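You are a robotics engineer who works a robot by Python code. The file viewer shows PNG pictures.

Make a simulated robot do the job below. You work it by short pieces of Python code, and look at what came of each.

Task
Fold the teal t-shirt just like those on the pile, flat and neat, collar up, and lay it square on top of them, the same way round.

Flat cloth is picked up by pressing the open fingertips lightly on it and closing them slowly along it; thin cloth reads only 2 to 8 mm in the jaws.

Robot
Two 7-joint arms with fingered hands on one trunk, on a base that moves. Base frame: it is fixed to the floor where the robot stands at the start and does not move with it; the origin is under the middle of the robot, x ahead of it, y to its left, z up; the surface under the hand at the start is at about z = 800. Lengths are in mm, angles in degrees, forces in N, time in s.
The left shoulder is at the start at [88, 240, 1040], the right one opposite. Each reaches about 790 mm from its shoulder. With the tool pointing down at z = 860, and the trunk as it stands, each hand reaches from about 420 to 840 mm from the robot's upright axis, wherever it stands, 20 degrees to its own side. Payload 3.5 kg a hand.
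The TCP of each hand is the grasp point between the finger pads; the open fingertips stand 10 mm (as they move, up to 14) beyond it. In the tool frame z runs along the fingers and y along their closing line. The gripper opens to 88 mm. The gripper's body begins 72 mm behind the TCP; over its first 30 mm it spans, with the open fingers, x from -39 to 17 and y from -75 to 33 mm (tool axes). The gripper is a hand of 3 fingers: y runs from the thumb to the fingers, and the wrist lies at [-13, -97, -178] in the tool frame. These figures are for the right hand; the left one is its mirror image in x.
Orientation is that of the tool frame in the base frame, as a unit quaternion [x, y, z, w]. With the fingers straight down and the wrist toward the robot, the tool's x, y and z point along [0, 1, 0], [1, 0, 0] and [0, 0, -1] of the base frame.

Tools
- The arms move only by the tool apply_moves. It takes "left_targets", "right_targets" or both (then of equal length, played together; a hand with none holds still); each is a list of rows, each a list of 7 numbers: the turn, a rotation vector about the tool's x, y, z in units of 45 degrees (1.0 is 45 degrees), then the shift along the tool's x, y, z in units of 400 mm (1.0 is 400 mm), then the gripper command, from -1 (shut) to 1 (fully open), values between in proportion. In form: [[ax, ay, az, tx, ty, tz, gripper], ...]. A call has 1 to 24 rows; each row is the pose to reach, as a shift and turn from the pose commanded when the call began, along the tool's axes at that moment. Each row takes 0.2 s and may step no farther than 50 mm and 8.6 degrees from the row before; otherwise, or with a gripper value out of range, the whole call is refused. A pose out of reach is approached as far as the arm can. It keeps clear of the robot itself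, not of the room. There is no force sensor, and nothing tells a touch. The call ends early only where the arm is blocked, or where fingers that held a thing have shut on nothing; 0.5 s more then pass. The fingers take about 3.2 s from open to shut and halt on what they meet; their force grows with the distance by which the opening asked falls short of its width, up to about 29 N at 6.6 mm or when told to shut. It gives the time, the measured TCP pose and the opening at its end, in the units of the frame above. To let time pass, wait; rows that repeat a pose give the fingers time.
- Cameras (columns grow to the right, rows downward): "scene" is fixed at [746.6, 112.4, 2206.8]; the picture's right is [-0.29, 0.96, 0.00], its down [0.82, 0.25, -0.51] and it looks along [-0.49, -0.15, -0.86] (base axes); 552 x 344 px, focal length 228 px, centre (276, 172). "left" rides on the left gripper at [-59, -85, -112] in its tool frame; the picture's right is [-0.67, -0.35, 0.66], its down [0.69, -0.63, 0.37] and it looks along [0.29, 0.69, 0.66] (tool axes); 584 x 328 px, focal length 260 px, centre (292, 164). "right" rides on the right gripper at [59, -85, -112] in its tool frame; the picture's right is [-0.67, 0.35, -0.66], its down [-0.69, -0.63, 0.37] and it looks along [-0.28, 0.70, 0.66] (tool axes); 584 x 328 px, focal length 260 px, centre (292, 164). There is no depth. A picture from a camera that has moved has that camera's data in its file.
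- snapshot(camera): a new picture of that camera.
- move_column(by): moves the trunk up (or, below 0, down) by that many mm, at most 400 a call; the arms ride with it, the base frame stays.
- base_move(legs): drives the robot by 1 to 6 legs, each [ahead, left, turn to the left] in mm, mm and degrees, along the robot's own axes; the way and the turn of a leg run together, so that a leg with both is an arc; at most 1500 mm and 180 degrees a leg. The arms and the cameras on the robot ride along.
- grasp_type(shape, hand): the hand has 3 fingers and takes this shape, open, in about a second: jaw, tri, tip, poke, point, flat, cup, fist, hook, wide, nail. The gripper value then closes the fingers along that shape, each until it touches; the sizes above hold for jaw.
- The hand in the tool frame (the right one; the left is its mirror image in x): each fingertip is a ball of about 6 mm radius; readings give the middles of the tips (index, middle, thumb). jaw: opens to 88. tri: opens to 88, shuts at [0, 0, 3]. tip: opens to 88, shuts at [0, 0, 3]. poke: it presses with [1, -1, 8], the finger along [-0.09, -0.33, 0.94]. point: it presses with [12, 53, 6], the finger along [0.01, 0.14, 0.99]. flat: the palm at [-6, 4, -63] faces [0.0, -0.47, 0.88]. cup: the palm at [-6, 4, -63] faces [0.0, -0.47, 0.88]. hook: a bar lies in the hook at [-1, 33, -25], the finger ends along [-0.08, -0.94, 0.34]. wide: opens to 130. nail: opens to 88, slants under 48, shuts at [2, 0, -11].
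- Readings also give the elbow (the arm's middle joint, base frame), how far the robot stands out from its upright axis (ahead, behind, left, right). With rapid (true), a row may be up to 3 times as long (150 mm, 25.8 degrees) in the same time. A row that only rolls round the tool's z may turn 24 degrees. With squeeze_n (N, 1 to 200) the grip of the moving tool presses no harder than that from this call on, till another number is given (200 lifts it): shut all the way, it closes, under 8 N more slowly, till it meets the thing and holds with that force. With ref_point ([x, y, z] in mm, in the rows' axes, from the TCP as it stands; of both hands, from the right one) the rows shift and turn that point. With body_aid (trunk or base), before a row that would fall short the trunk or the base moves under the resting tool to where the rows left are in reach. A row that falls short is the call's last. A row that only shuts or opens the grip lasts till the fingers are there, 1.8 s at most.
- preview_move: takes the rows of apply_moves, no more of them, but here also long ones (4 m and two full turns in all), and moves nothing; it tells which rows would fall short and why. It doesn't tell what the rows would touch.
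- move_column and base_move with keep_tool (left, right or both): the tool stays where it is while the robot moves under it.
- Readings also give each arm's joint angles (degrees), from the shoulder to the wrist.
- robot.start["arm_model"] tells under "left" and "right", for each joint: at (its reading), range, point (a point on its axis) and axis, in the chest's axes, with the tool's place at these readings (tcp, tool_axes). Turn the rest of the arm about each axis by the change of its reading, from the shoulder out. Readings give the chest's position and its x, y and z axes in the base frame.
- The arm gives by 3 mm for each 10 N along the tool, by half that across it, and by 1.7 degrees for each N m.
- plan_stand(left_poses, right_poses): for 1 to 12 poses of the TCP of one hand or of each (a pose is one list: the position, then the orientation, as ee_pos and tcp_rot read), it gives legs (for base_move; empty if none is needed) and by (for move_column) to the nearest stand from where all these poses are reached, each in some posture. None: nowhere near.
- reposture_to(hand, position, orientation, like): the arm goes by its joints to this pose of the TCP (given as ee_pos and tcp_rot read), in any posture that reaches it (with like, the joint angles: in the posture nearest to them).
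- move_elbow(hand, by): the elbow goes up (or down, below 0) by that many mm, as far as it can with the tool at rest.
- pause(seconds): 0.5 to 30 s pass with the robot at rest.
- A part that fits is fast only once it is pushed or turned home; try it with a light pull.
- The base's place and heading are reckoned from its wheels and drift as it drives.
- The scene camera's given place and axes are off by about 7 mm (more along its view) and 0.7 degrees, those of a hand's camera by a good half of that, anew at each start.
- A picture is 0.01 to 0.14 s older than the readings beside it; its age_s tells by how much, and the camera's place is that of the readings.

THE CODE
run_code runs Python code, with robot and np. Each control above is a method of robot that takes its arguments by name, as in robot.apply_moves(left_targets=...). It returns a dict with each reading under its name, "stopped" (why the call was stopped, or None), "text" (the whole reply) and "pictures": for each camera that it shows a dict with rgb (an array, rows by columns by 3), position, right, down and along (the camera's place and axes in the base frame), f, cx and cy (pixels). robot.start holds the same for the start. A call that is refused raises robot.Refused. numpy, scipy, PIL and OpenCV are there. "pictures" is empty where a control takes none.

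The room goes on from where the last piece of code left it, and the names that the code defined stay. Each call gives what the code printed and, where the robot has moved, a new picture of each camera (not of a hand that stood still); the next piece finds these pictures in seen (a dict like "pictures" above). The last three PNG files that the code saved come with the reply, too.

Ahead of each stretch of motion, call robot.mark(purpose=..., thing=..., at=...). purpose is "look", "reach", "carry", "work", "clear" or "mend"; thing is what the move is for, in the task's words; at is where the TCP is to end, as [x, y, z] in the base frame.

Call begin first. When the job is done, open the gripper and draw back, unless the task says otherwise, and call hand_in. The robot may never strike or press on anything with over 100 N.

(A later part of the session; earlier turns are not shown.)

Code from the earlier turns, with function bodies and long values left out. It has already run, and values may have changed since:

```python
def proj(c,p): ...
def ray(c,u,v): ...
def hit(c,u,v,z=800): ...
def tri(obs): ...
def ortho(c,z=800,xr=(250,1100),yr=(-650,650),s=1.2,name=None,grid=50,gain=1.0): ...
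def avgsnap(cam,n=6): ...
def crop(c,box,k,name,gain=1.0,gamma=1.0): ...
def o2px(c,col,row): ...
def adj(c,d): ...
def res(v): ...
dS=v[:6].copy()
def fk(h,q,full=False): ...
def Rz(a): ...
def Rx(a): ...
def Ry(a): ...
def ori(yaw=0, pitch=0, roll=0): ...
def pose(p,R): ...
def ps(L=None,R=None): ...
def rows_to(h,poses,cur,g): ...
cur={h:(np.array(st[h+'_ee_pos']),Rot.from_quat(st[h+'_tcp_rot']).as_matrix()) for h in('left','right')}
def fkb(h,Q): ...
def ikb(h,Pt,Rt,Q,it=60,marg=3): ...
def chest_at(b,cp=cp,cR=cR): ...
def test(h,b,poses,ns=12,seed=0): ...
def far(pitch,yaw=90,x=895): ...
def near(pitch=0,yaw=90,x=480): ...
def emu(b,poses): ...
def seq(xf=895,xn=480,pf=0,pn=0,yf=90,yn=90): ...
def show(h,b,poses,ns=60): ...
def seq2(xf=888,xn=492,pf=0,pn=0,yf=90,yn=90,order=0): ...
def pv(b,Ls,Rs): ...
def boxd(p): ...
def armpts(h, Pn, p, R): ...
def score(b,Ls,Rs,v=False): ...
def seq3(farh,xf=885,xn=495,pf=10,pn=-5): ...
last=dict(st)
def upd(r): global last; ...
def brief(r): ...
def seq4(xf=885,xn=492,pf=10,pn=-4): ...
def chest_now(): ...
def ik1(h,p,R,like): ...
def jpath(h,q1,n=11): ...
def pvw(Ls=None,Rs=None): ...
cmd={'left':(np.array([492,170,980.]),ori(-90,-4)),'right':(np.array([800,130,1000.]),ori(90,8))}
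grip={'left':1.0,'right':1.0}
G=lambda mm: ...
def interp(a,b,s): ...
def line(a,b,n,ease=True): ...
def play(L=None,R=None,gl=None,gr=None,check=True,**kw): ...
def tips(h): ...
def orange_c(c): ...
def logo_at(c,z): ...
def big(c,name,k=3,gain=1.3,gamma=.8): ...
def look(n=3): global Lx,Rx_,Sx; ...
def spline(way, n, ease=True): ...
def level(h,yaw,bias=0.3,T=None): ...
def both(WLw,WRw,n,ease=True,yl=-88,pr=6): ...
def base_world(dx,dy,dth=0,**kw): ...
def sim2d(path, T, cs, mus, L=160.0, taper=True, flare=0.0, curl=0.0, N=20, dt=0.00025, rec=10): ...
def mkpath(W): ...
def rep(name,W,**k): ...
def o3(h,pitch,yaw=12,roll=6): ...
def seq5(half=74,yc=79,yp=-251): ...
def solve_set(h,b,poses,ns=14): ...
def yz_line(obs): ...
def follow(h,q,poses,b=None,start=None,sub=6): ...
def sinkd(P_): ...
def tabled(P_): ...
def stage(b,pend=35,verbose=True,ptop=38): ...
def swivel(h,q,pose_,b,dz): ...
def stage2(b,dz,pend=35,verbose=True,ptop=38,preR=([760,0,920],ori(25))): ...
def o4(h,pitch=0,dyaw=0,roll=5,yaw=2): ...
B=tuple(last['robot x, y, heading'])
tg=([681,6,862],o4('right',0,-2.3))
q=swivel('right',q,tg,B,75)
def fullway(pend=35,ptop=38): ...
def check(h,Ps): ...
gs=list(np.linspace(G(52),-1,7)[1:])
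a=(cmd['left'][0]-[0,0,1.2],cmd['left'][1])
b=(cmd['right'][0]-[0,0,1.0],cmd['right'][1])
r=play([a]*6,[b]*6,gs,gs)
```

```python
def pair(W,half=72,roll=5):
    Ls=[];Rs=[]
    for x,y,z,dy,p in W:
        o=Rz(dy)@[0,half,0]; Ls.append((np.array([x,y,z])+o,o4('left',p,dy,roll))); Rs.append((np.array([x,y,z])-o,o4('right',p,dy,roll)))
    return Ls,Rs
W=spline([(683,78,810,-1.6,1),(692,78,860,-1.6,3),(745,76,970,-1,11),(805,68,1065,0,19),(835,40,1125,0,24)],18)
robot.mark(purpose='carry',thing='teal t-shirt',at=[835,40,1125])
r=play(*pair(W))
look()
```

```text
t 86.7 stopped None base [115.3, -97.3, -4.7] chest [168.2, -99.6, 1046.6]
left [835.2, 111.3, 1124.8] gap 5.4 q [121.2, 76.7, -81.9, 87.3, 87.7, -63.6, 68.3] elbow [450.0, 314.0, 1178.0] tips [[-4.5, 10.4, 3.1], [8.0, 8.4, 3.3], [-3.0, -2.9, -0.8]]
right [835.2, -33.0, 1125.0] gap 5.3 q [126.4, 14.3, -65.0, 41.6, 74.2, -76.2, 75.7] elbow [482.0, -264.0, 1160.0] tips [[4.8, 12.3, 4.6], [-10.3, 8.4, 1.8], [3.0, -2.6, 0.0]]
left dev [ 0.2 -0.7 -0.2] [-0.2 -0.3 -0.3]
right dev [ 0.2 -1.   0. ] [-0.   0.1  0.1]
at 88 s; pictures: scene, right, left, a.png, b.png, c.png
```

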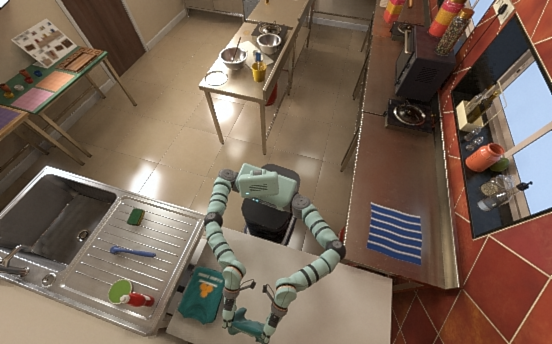

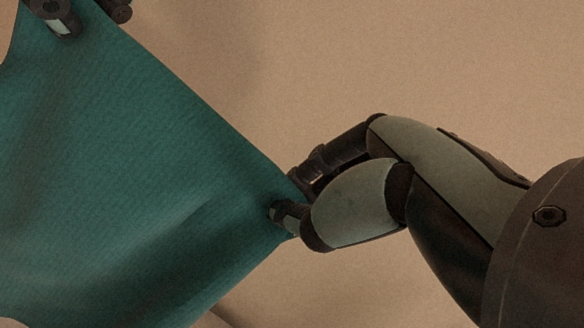

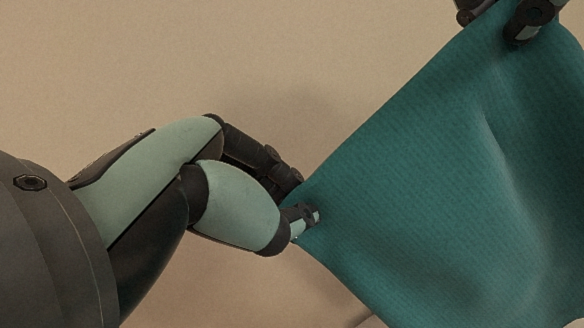

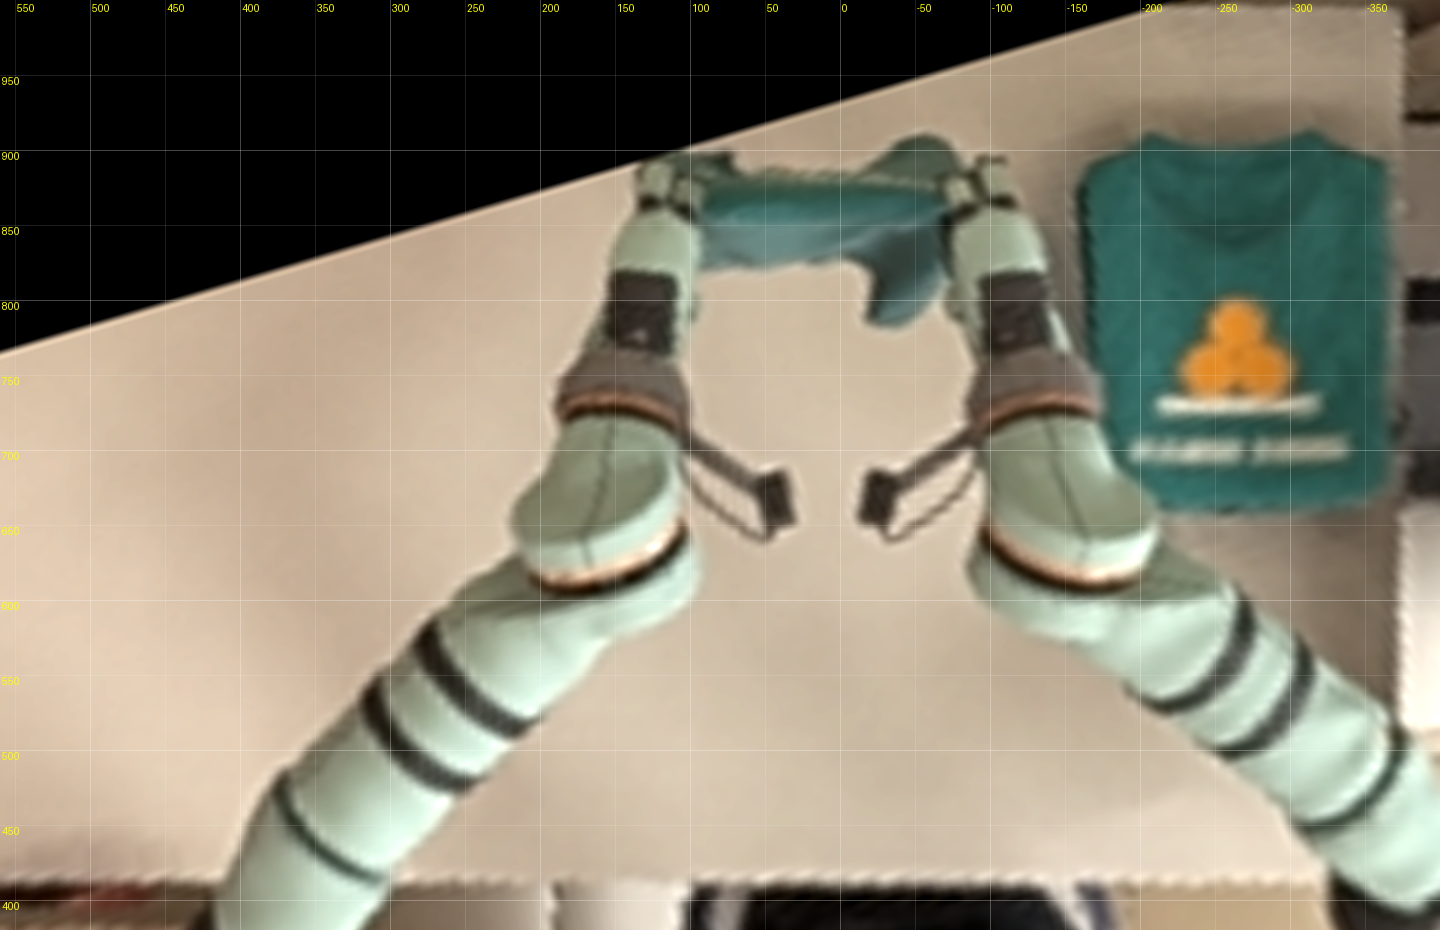

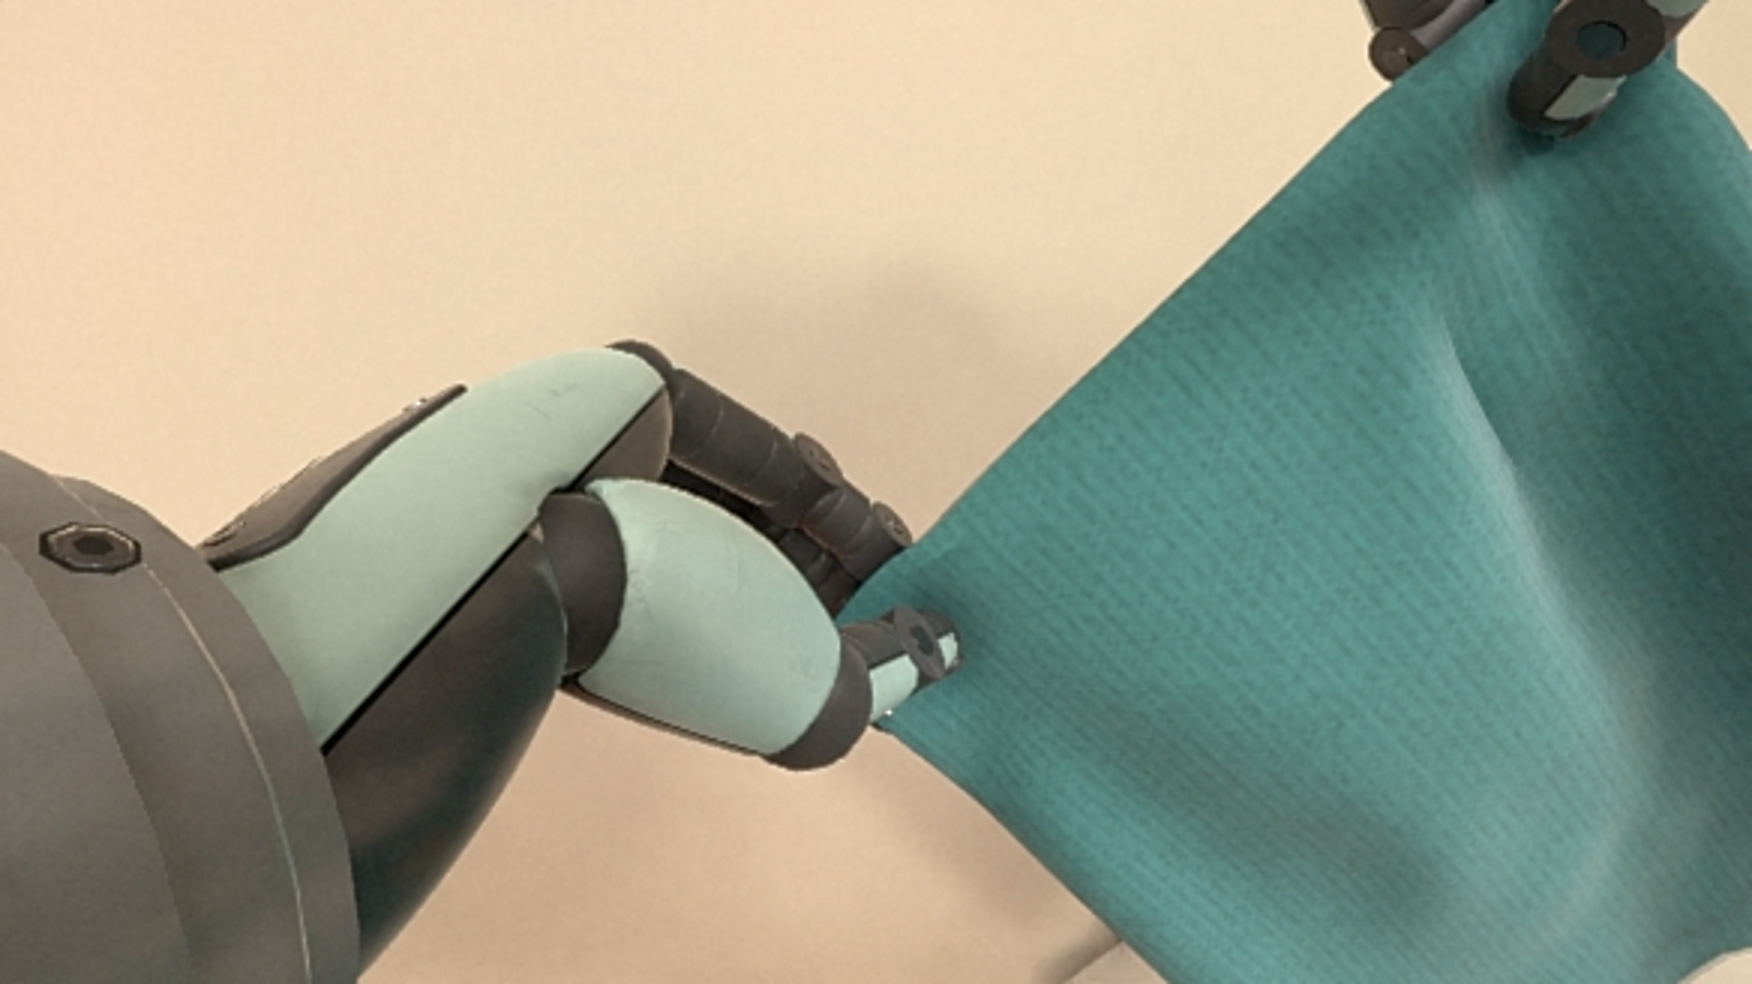

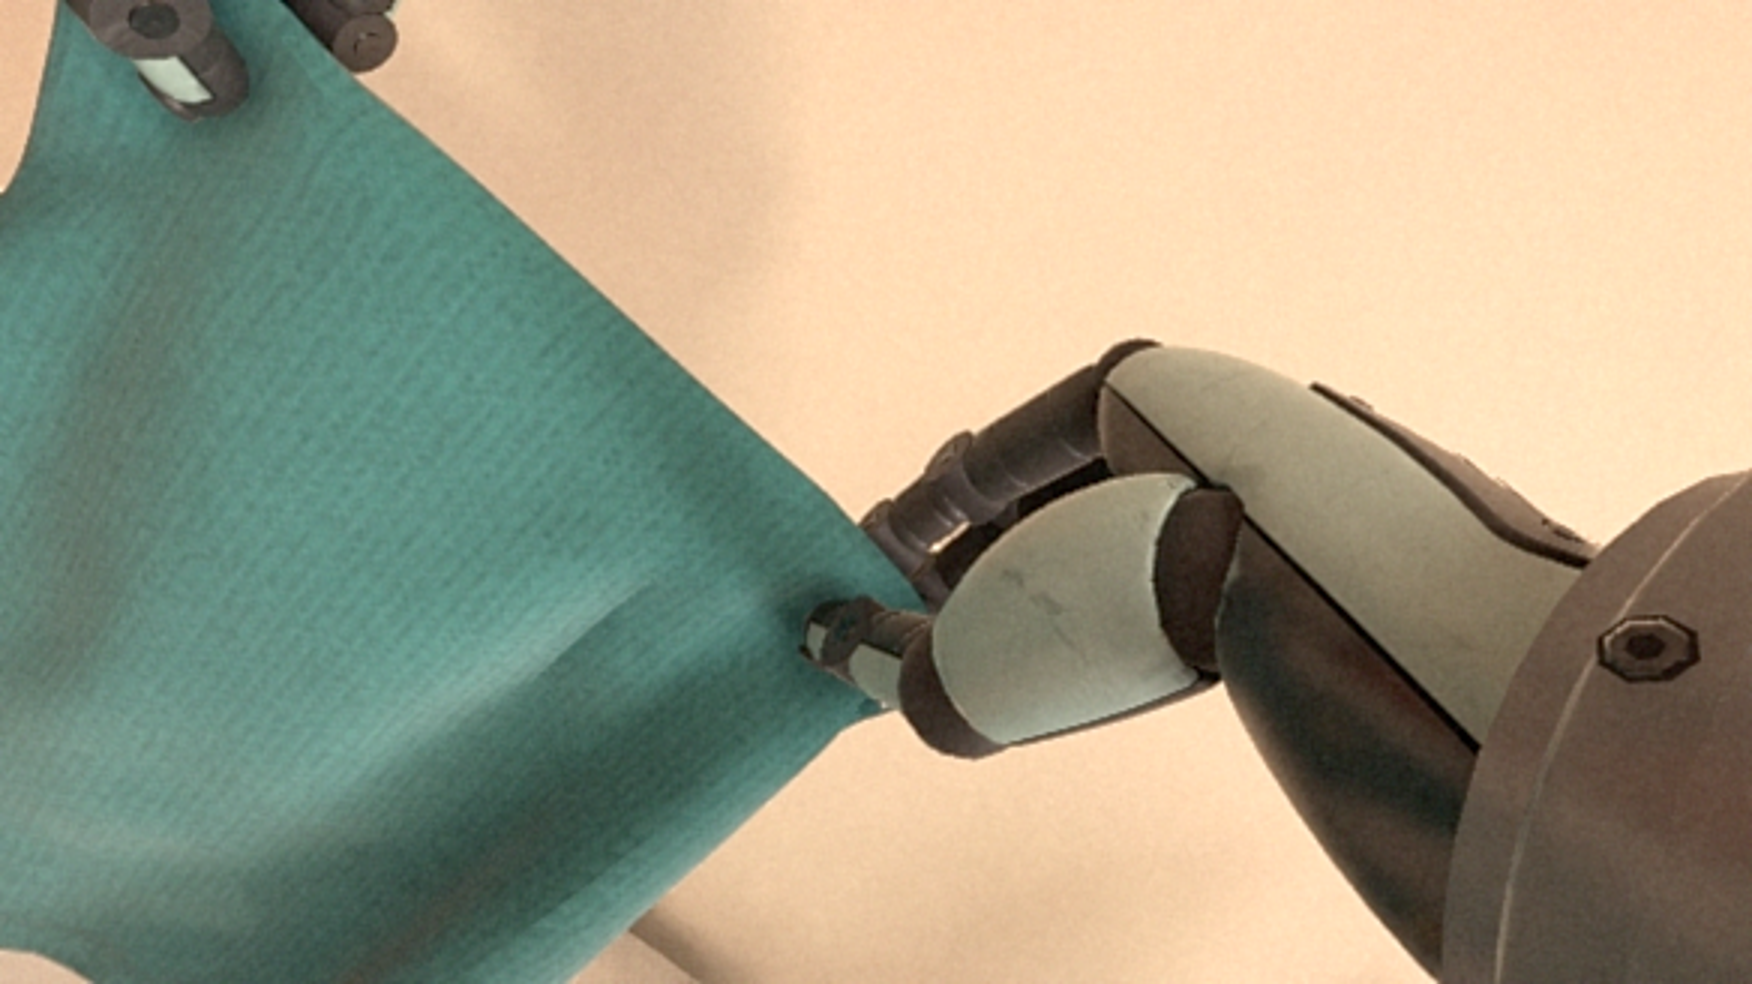

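```python
Sx=adj(avgsnap('scene',16),dS)
ortho(Sx,z=910,xr=(730,930),yr=(-130,160),s=5,name='a.png',gain=1.6)
crop(Sx,(215,295,285,344),20,'b.png',1.4,.8)
```

```text
at 89 s; pictures: a.png, b.png
```

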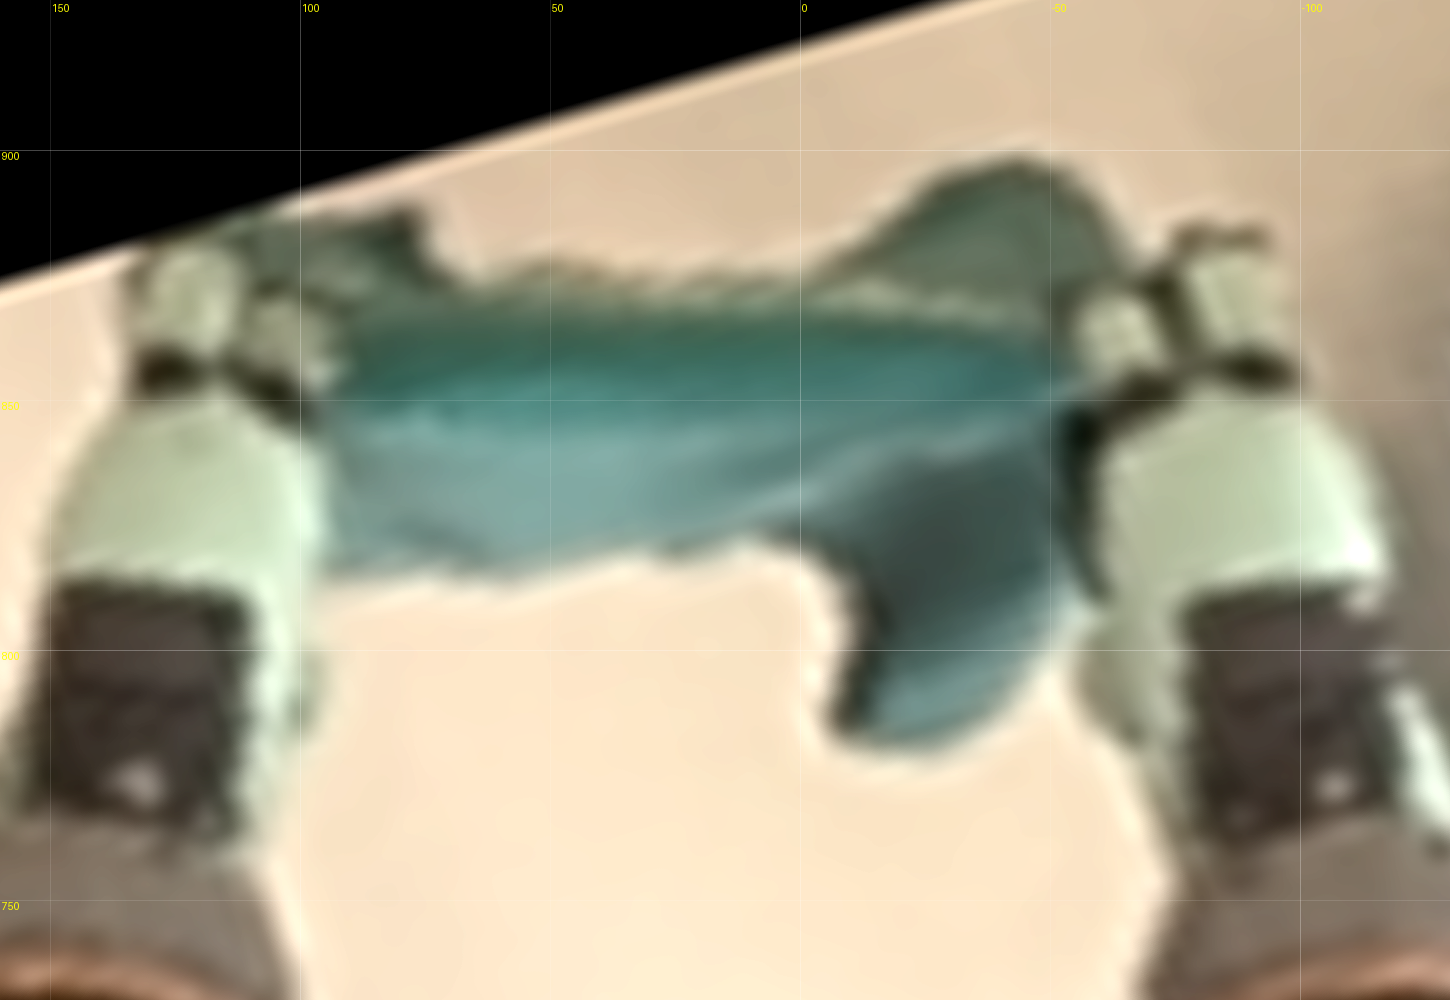

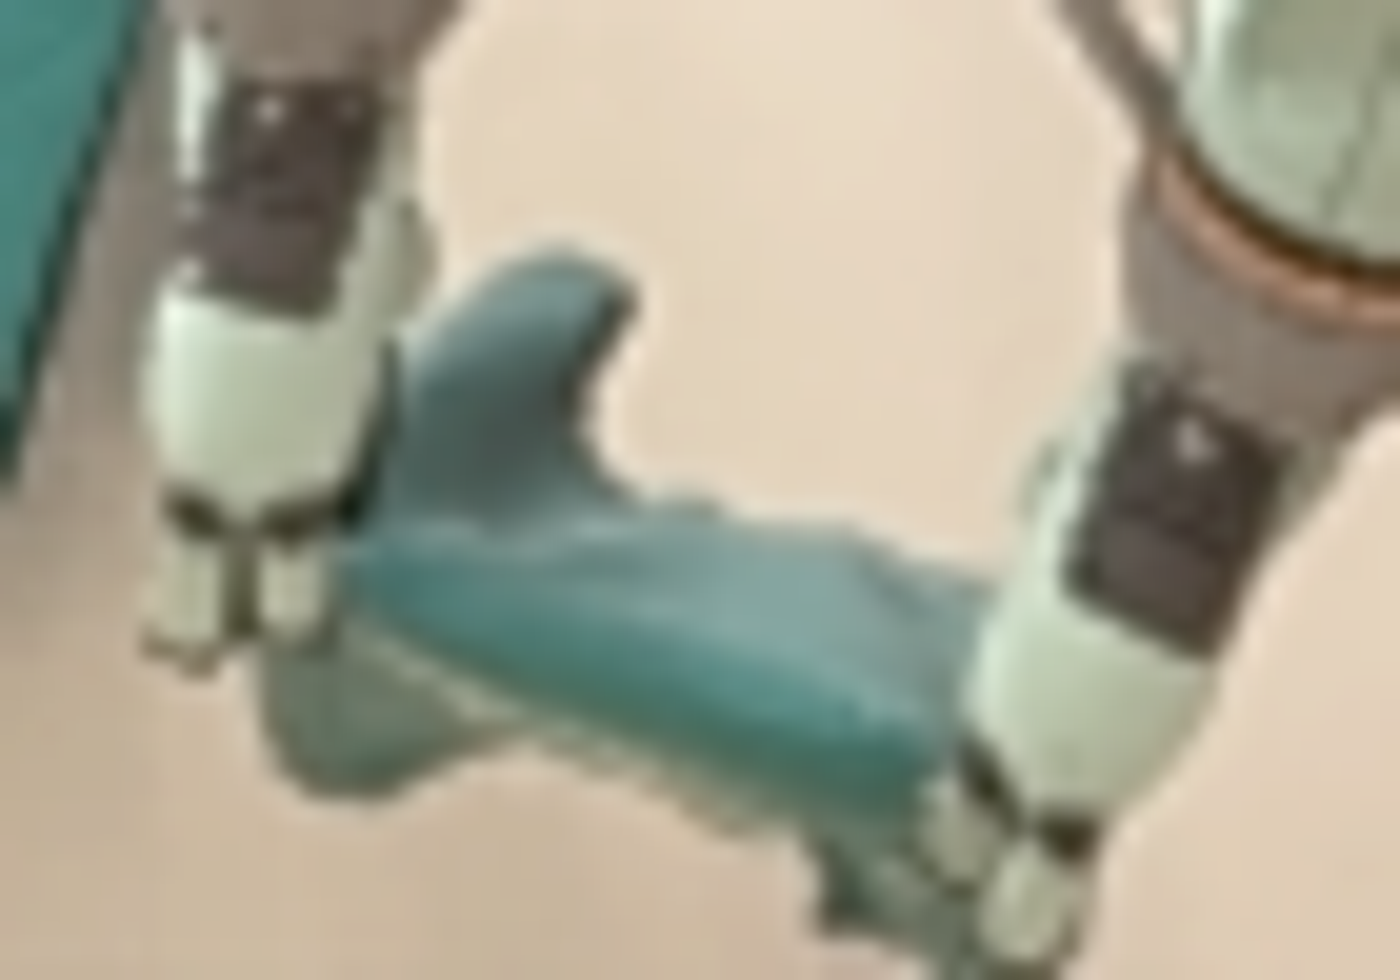

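```python
def pair(W,half=72):
    Ls=[];Rs=[]
    for x,y,z,dy,roll,yaw,p in W:
        o=Rz(dy)@[0,half,0]; Ls.append((np.array([x,y,z])+o,o4('left',p,dy,roll,yaw))); Rs.append((np.array([x,y,z])-o,o4('right',p,dy,roll,yaw)))
    return Ls,Rs
W=spline([(835,40,1125,0,5,2,24),(870,-100,1128,0,1,6,32),(922,-262,1122,0,-3,10,40)],14)
Ls,Rs=pair(W)
Ln,Rn=pair([(935,-270,1065,0,-3,10,42),(860,-251,1020,0,-3,10,40),(760,-251,930,0,0,7,37),(678,-251,884,0,2,5,35)])
print(pvw(Ls+Ln,Rs+Rn)); check('right',[Rs[6],Rs[-1]]+Rn); check('left',[Ls[6],Ls[-1]]+Ln)
robot.mark(purpose='carry',thing='teal t-shirt, to the pile',at=[922,-334,1122])
r=play(Ls,Rs)
look(8); ortho(Sx,z=910,xr=(640,1020),yr=(-440,-80),s=3.5,name='a.png',gain=1.5)
```

```text
['every row is in reach']
right [ 873. -184. 1128.] [117.  37. -66.  62.  66. -66.  67.] e 0.0 elbow [ 493. -393. 1142.] sink 158.0 table 254.0
right [ 922. -334. 1122.] [110.  48. -66.  55.  64. -44.  42.] e 0.0 elbow [ 479. -457. 1121.] sink 147.0 table 246.0
right [ 935. -342. 1065.] [103.  48. -66.  57.  52. -36.  49.] e 0.0 elbow [ 481. -464. 1088.] sink 129.0 table 227.0
right [ 860. -323. 1020.] [ 94.  58. -62.  86.  42. -53.  70.] e 0.0 elbow [ 450. -520. 1062.] sink 113.0 table 210.0
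right [ 760. -323.  930.] [ 77.  67. -59. 113.  32. -64.  91.] e 0.0 elbow [ 398. -572. 1017.] sink 70.0 table 167.0
right [ 678. -323.  884.] [ 65.  73. -57. 129.  26. -72. 103.] e 0.0 elbow [ 356. -599.  999.] sink 36.0 table 126.0
left [ 873.  -40. 1128.] [124.  52. -84.  75.  71. -66.  81.] e 0.0 elbow [ 513.  201. 1181.] sink 387.0 table 259.0
left [ 922. -190. 1122.] [125.  12. -85.  21.  64. -52.  65.] e 0.0 elbow [ 508.   -4. 1139.] sink 266.0 table 248.0
left [ 935. -198. 1065.] [120.   7. -90.  18.  57. -46.  71.] e 0.0 elbow [ 510.  -17. 1104.] sink 211.0 table 235.0
left [ 860. -179. 1020.] [120.  30. -93.  70.  52. -73. 105.] e 0.0 elbow [ 538.   92. 1134.] sink 196.0 table 244.0
left [ 760. -179.  930.] [113.  33. -93.  96.  52. -96. 132.] e 0.0 elbow [ 546.  117. 1102.] sink 155.0 table 167.0
left [ 678. -179.  884.] [ 107.   30.  -93.  110.   58. -117.  150.] e 0.0 elbow [ 549.  114. 1071.] sink 146.0 table 126.0
t 92.5 stopped None base [115.3, -97.3, -4.7] chest [168.4, -102.4, 1047.1]
left [924.1, -194.1, 1122.9] gap 5.3 q [125.6, 11.7, -84.6, 21.7, 63.5, -52.4, 64.9] elbow [505.0, -5.0, 1143.0] tips [[-4.5, 10.4, 3.1], [8.0, 8.4, 3.3], [-3.0, -2.9, -0.8]]
right [922.2, -335.0, 1122.0] gap 3.0 q [110.4, 49.0, -67.0, 57.0, 64.1, -44.2, 43.8] elbow [474.0, -460.0, 1126.0] tips [[4.8, 12.3, 4.6], [-10.6, 6.6, 2.6], [3.6, -1.9, 0.1]]
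left dev [ 2.1 -4.1  0.9] [ 0.2 -0.2 -0. ]
right dev [ 0.2 -1.   0. ] [0.  0.  0.1]
at 93 s; pictures: scene, right, left, b.png, c.png, a.png
```

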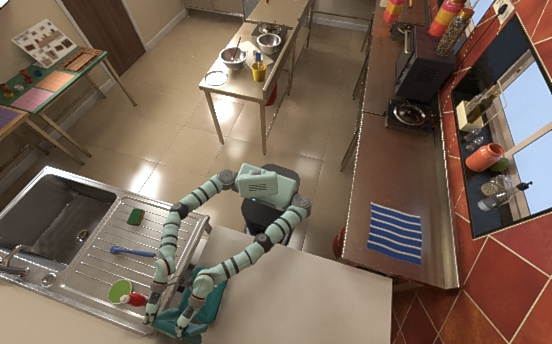

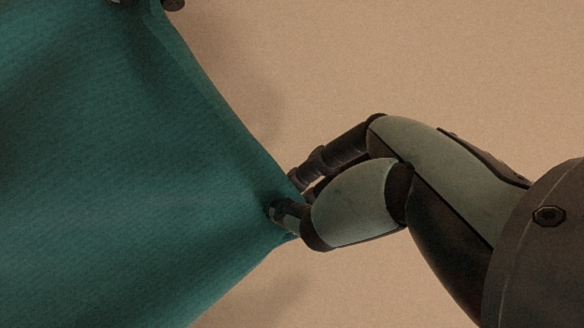

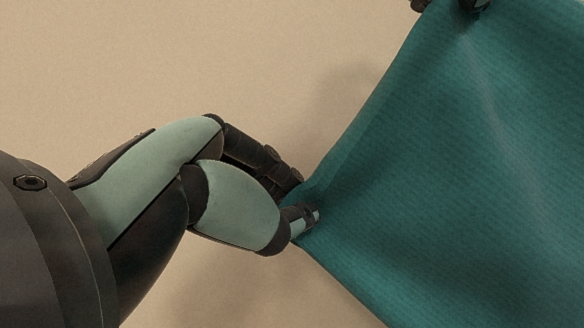

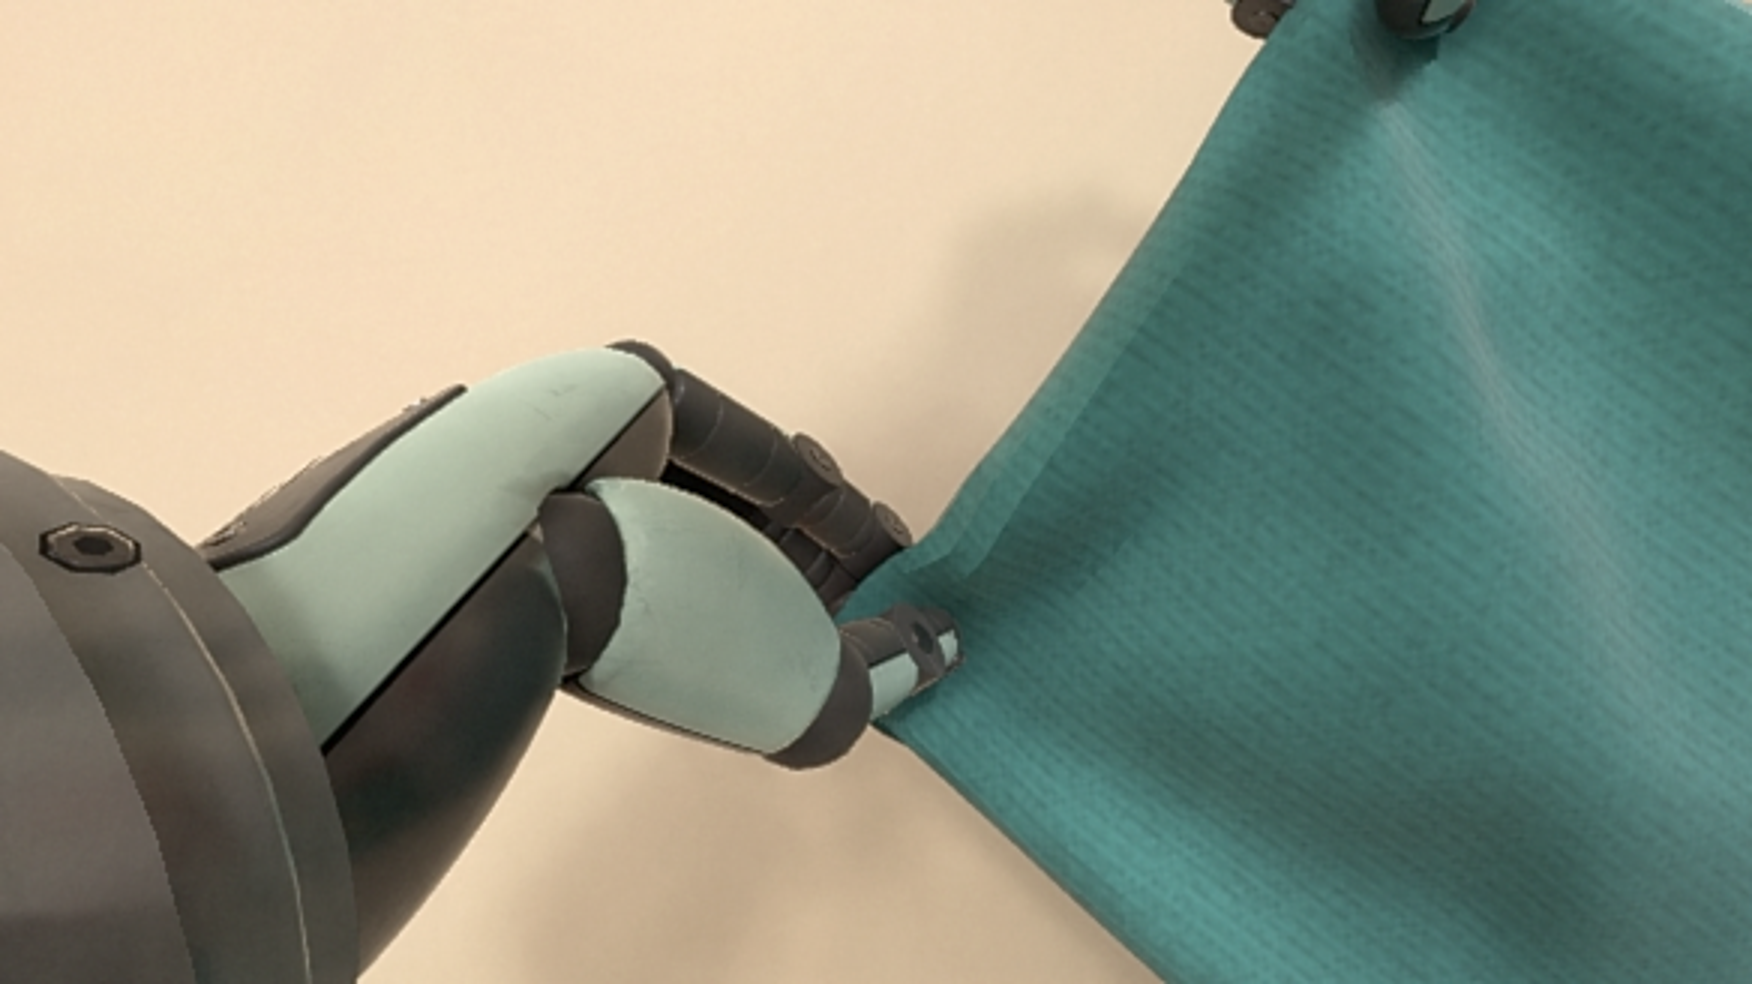

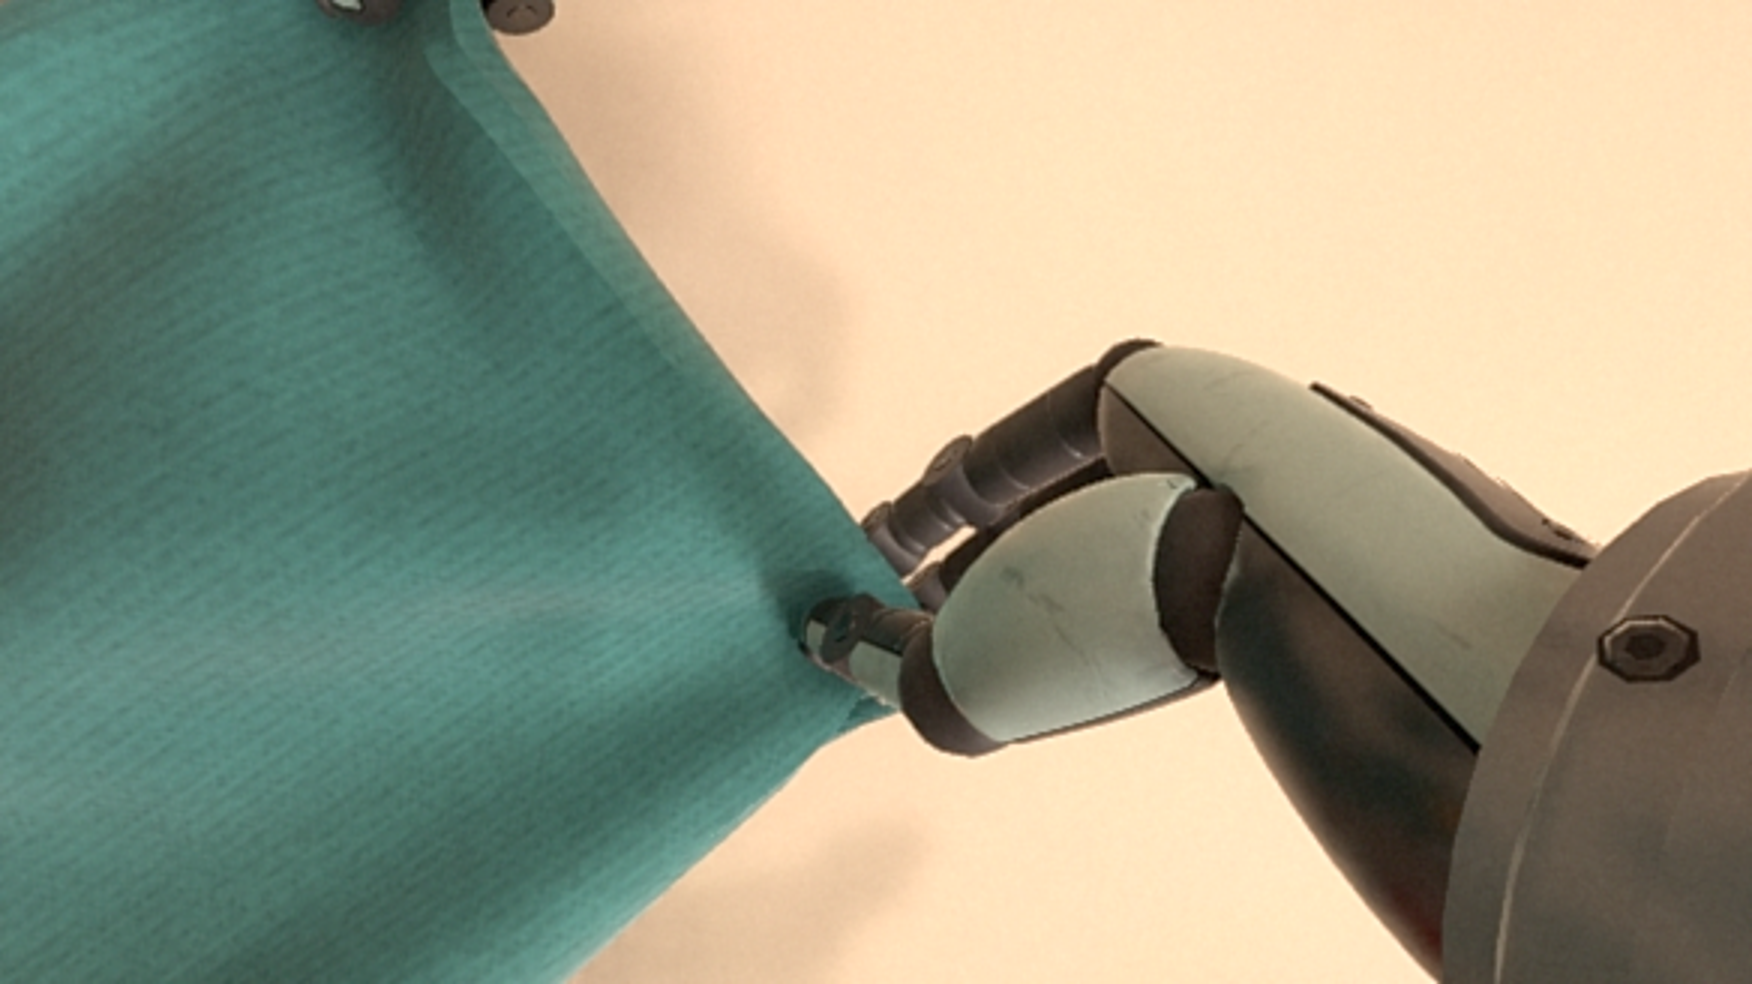

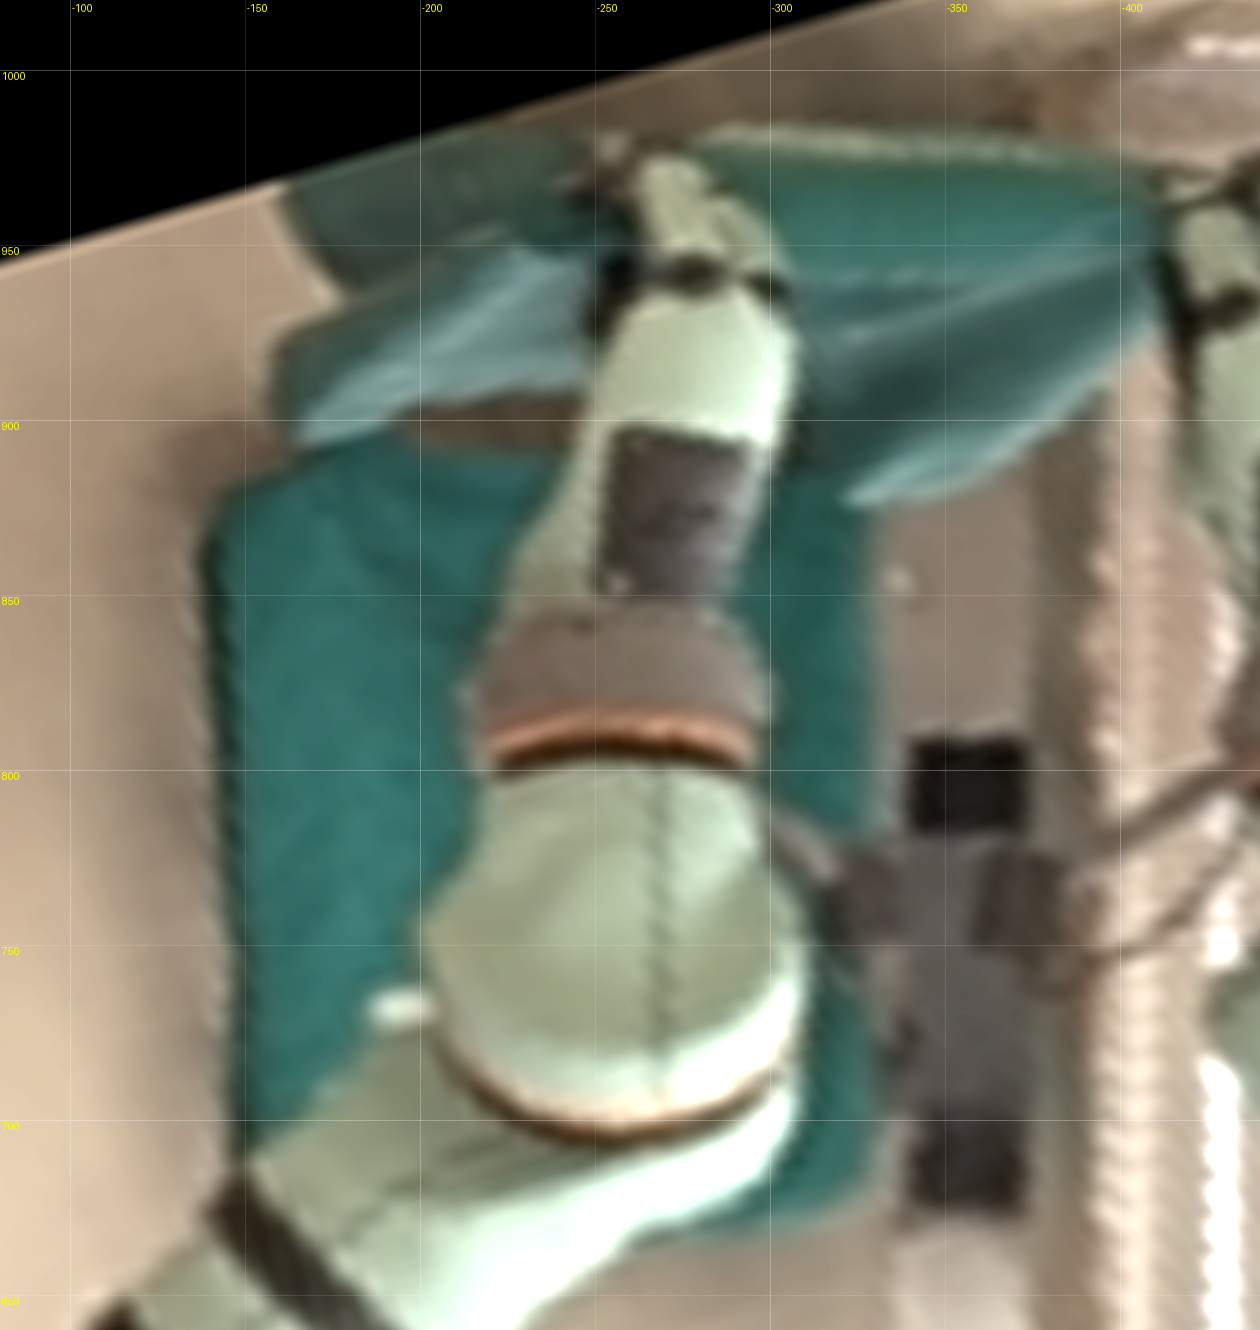

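```python
import inspect
print(cmd, grip)
look(4)
```

```text
{'left': (array([ 922., -190., 1122.]), array([[ 0.1 ,  0.76,  0.64],
       [ 0.98, -0.17,  0.05],
       [ 0.15,  0.63, -0.76]])), 'right': (array([ 922., -334., 1122.]), array([[-0.1 ,  0.76,  0.64],
       [ 0.98,  0.17, -0.05],
       [-0.15,  0.63, -0.76]]))} {'left': -1.0, 'right': -1.0}
at 93 s; pictures: a.png, b.png, c.png
```

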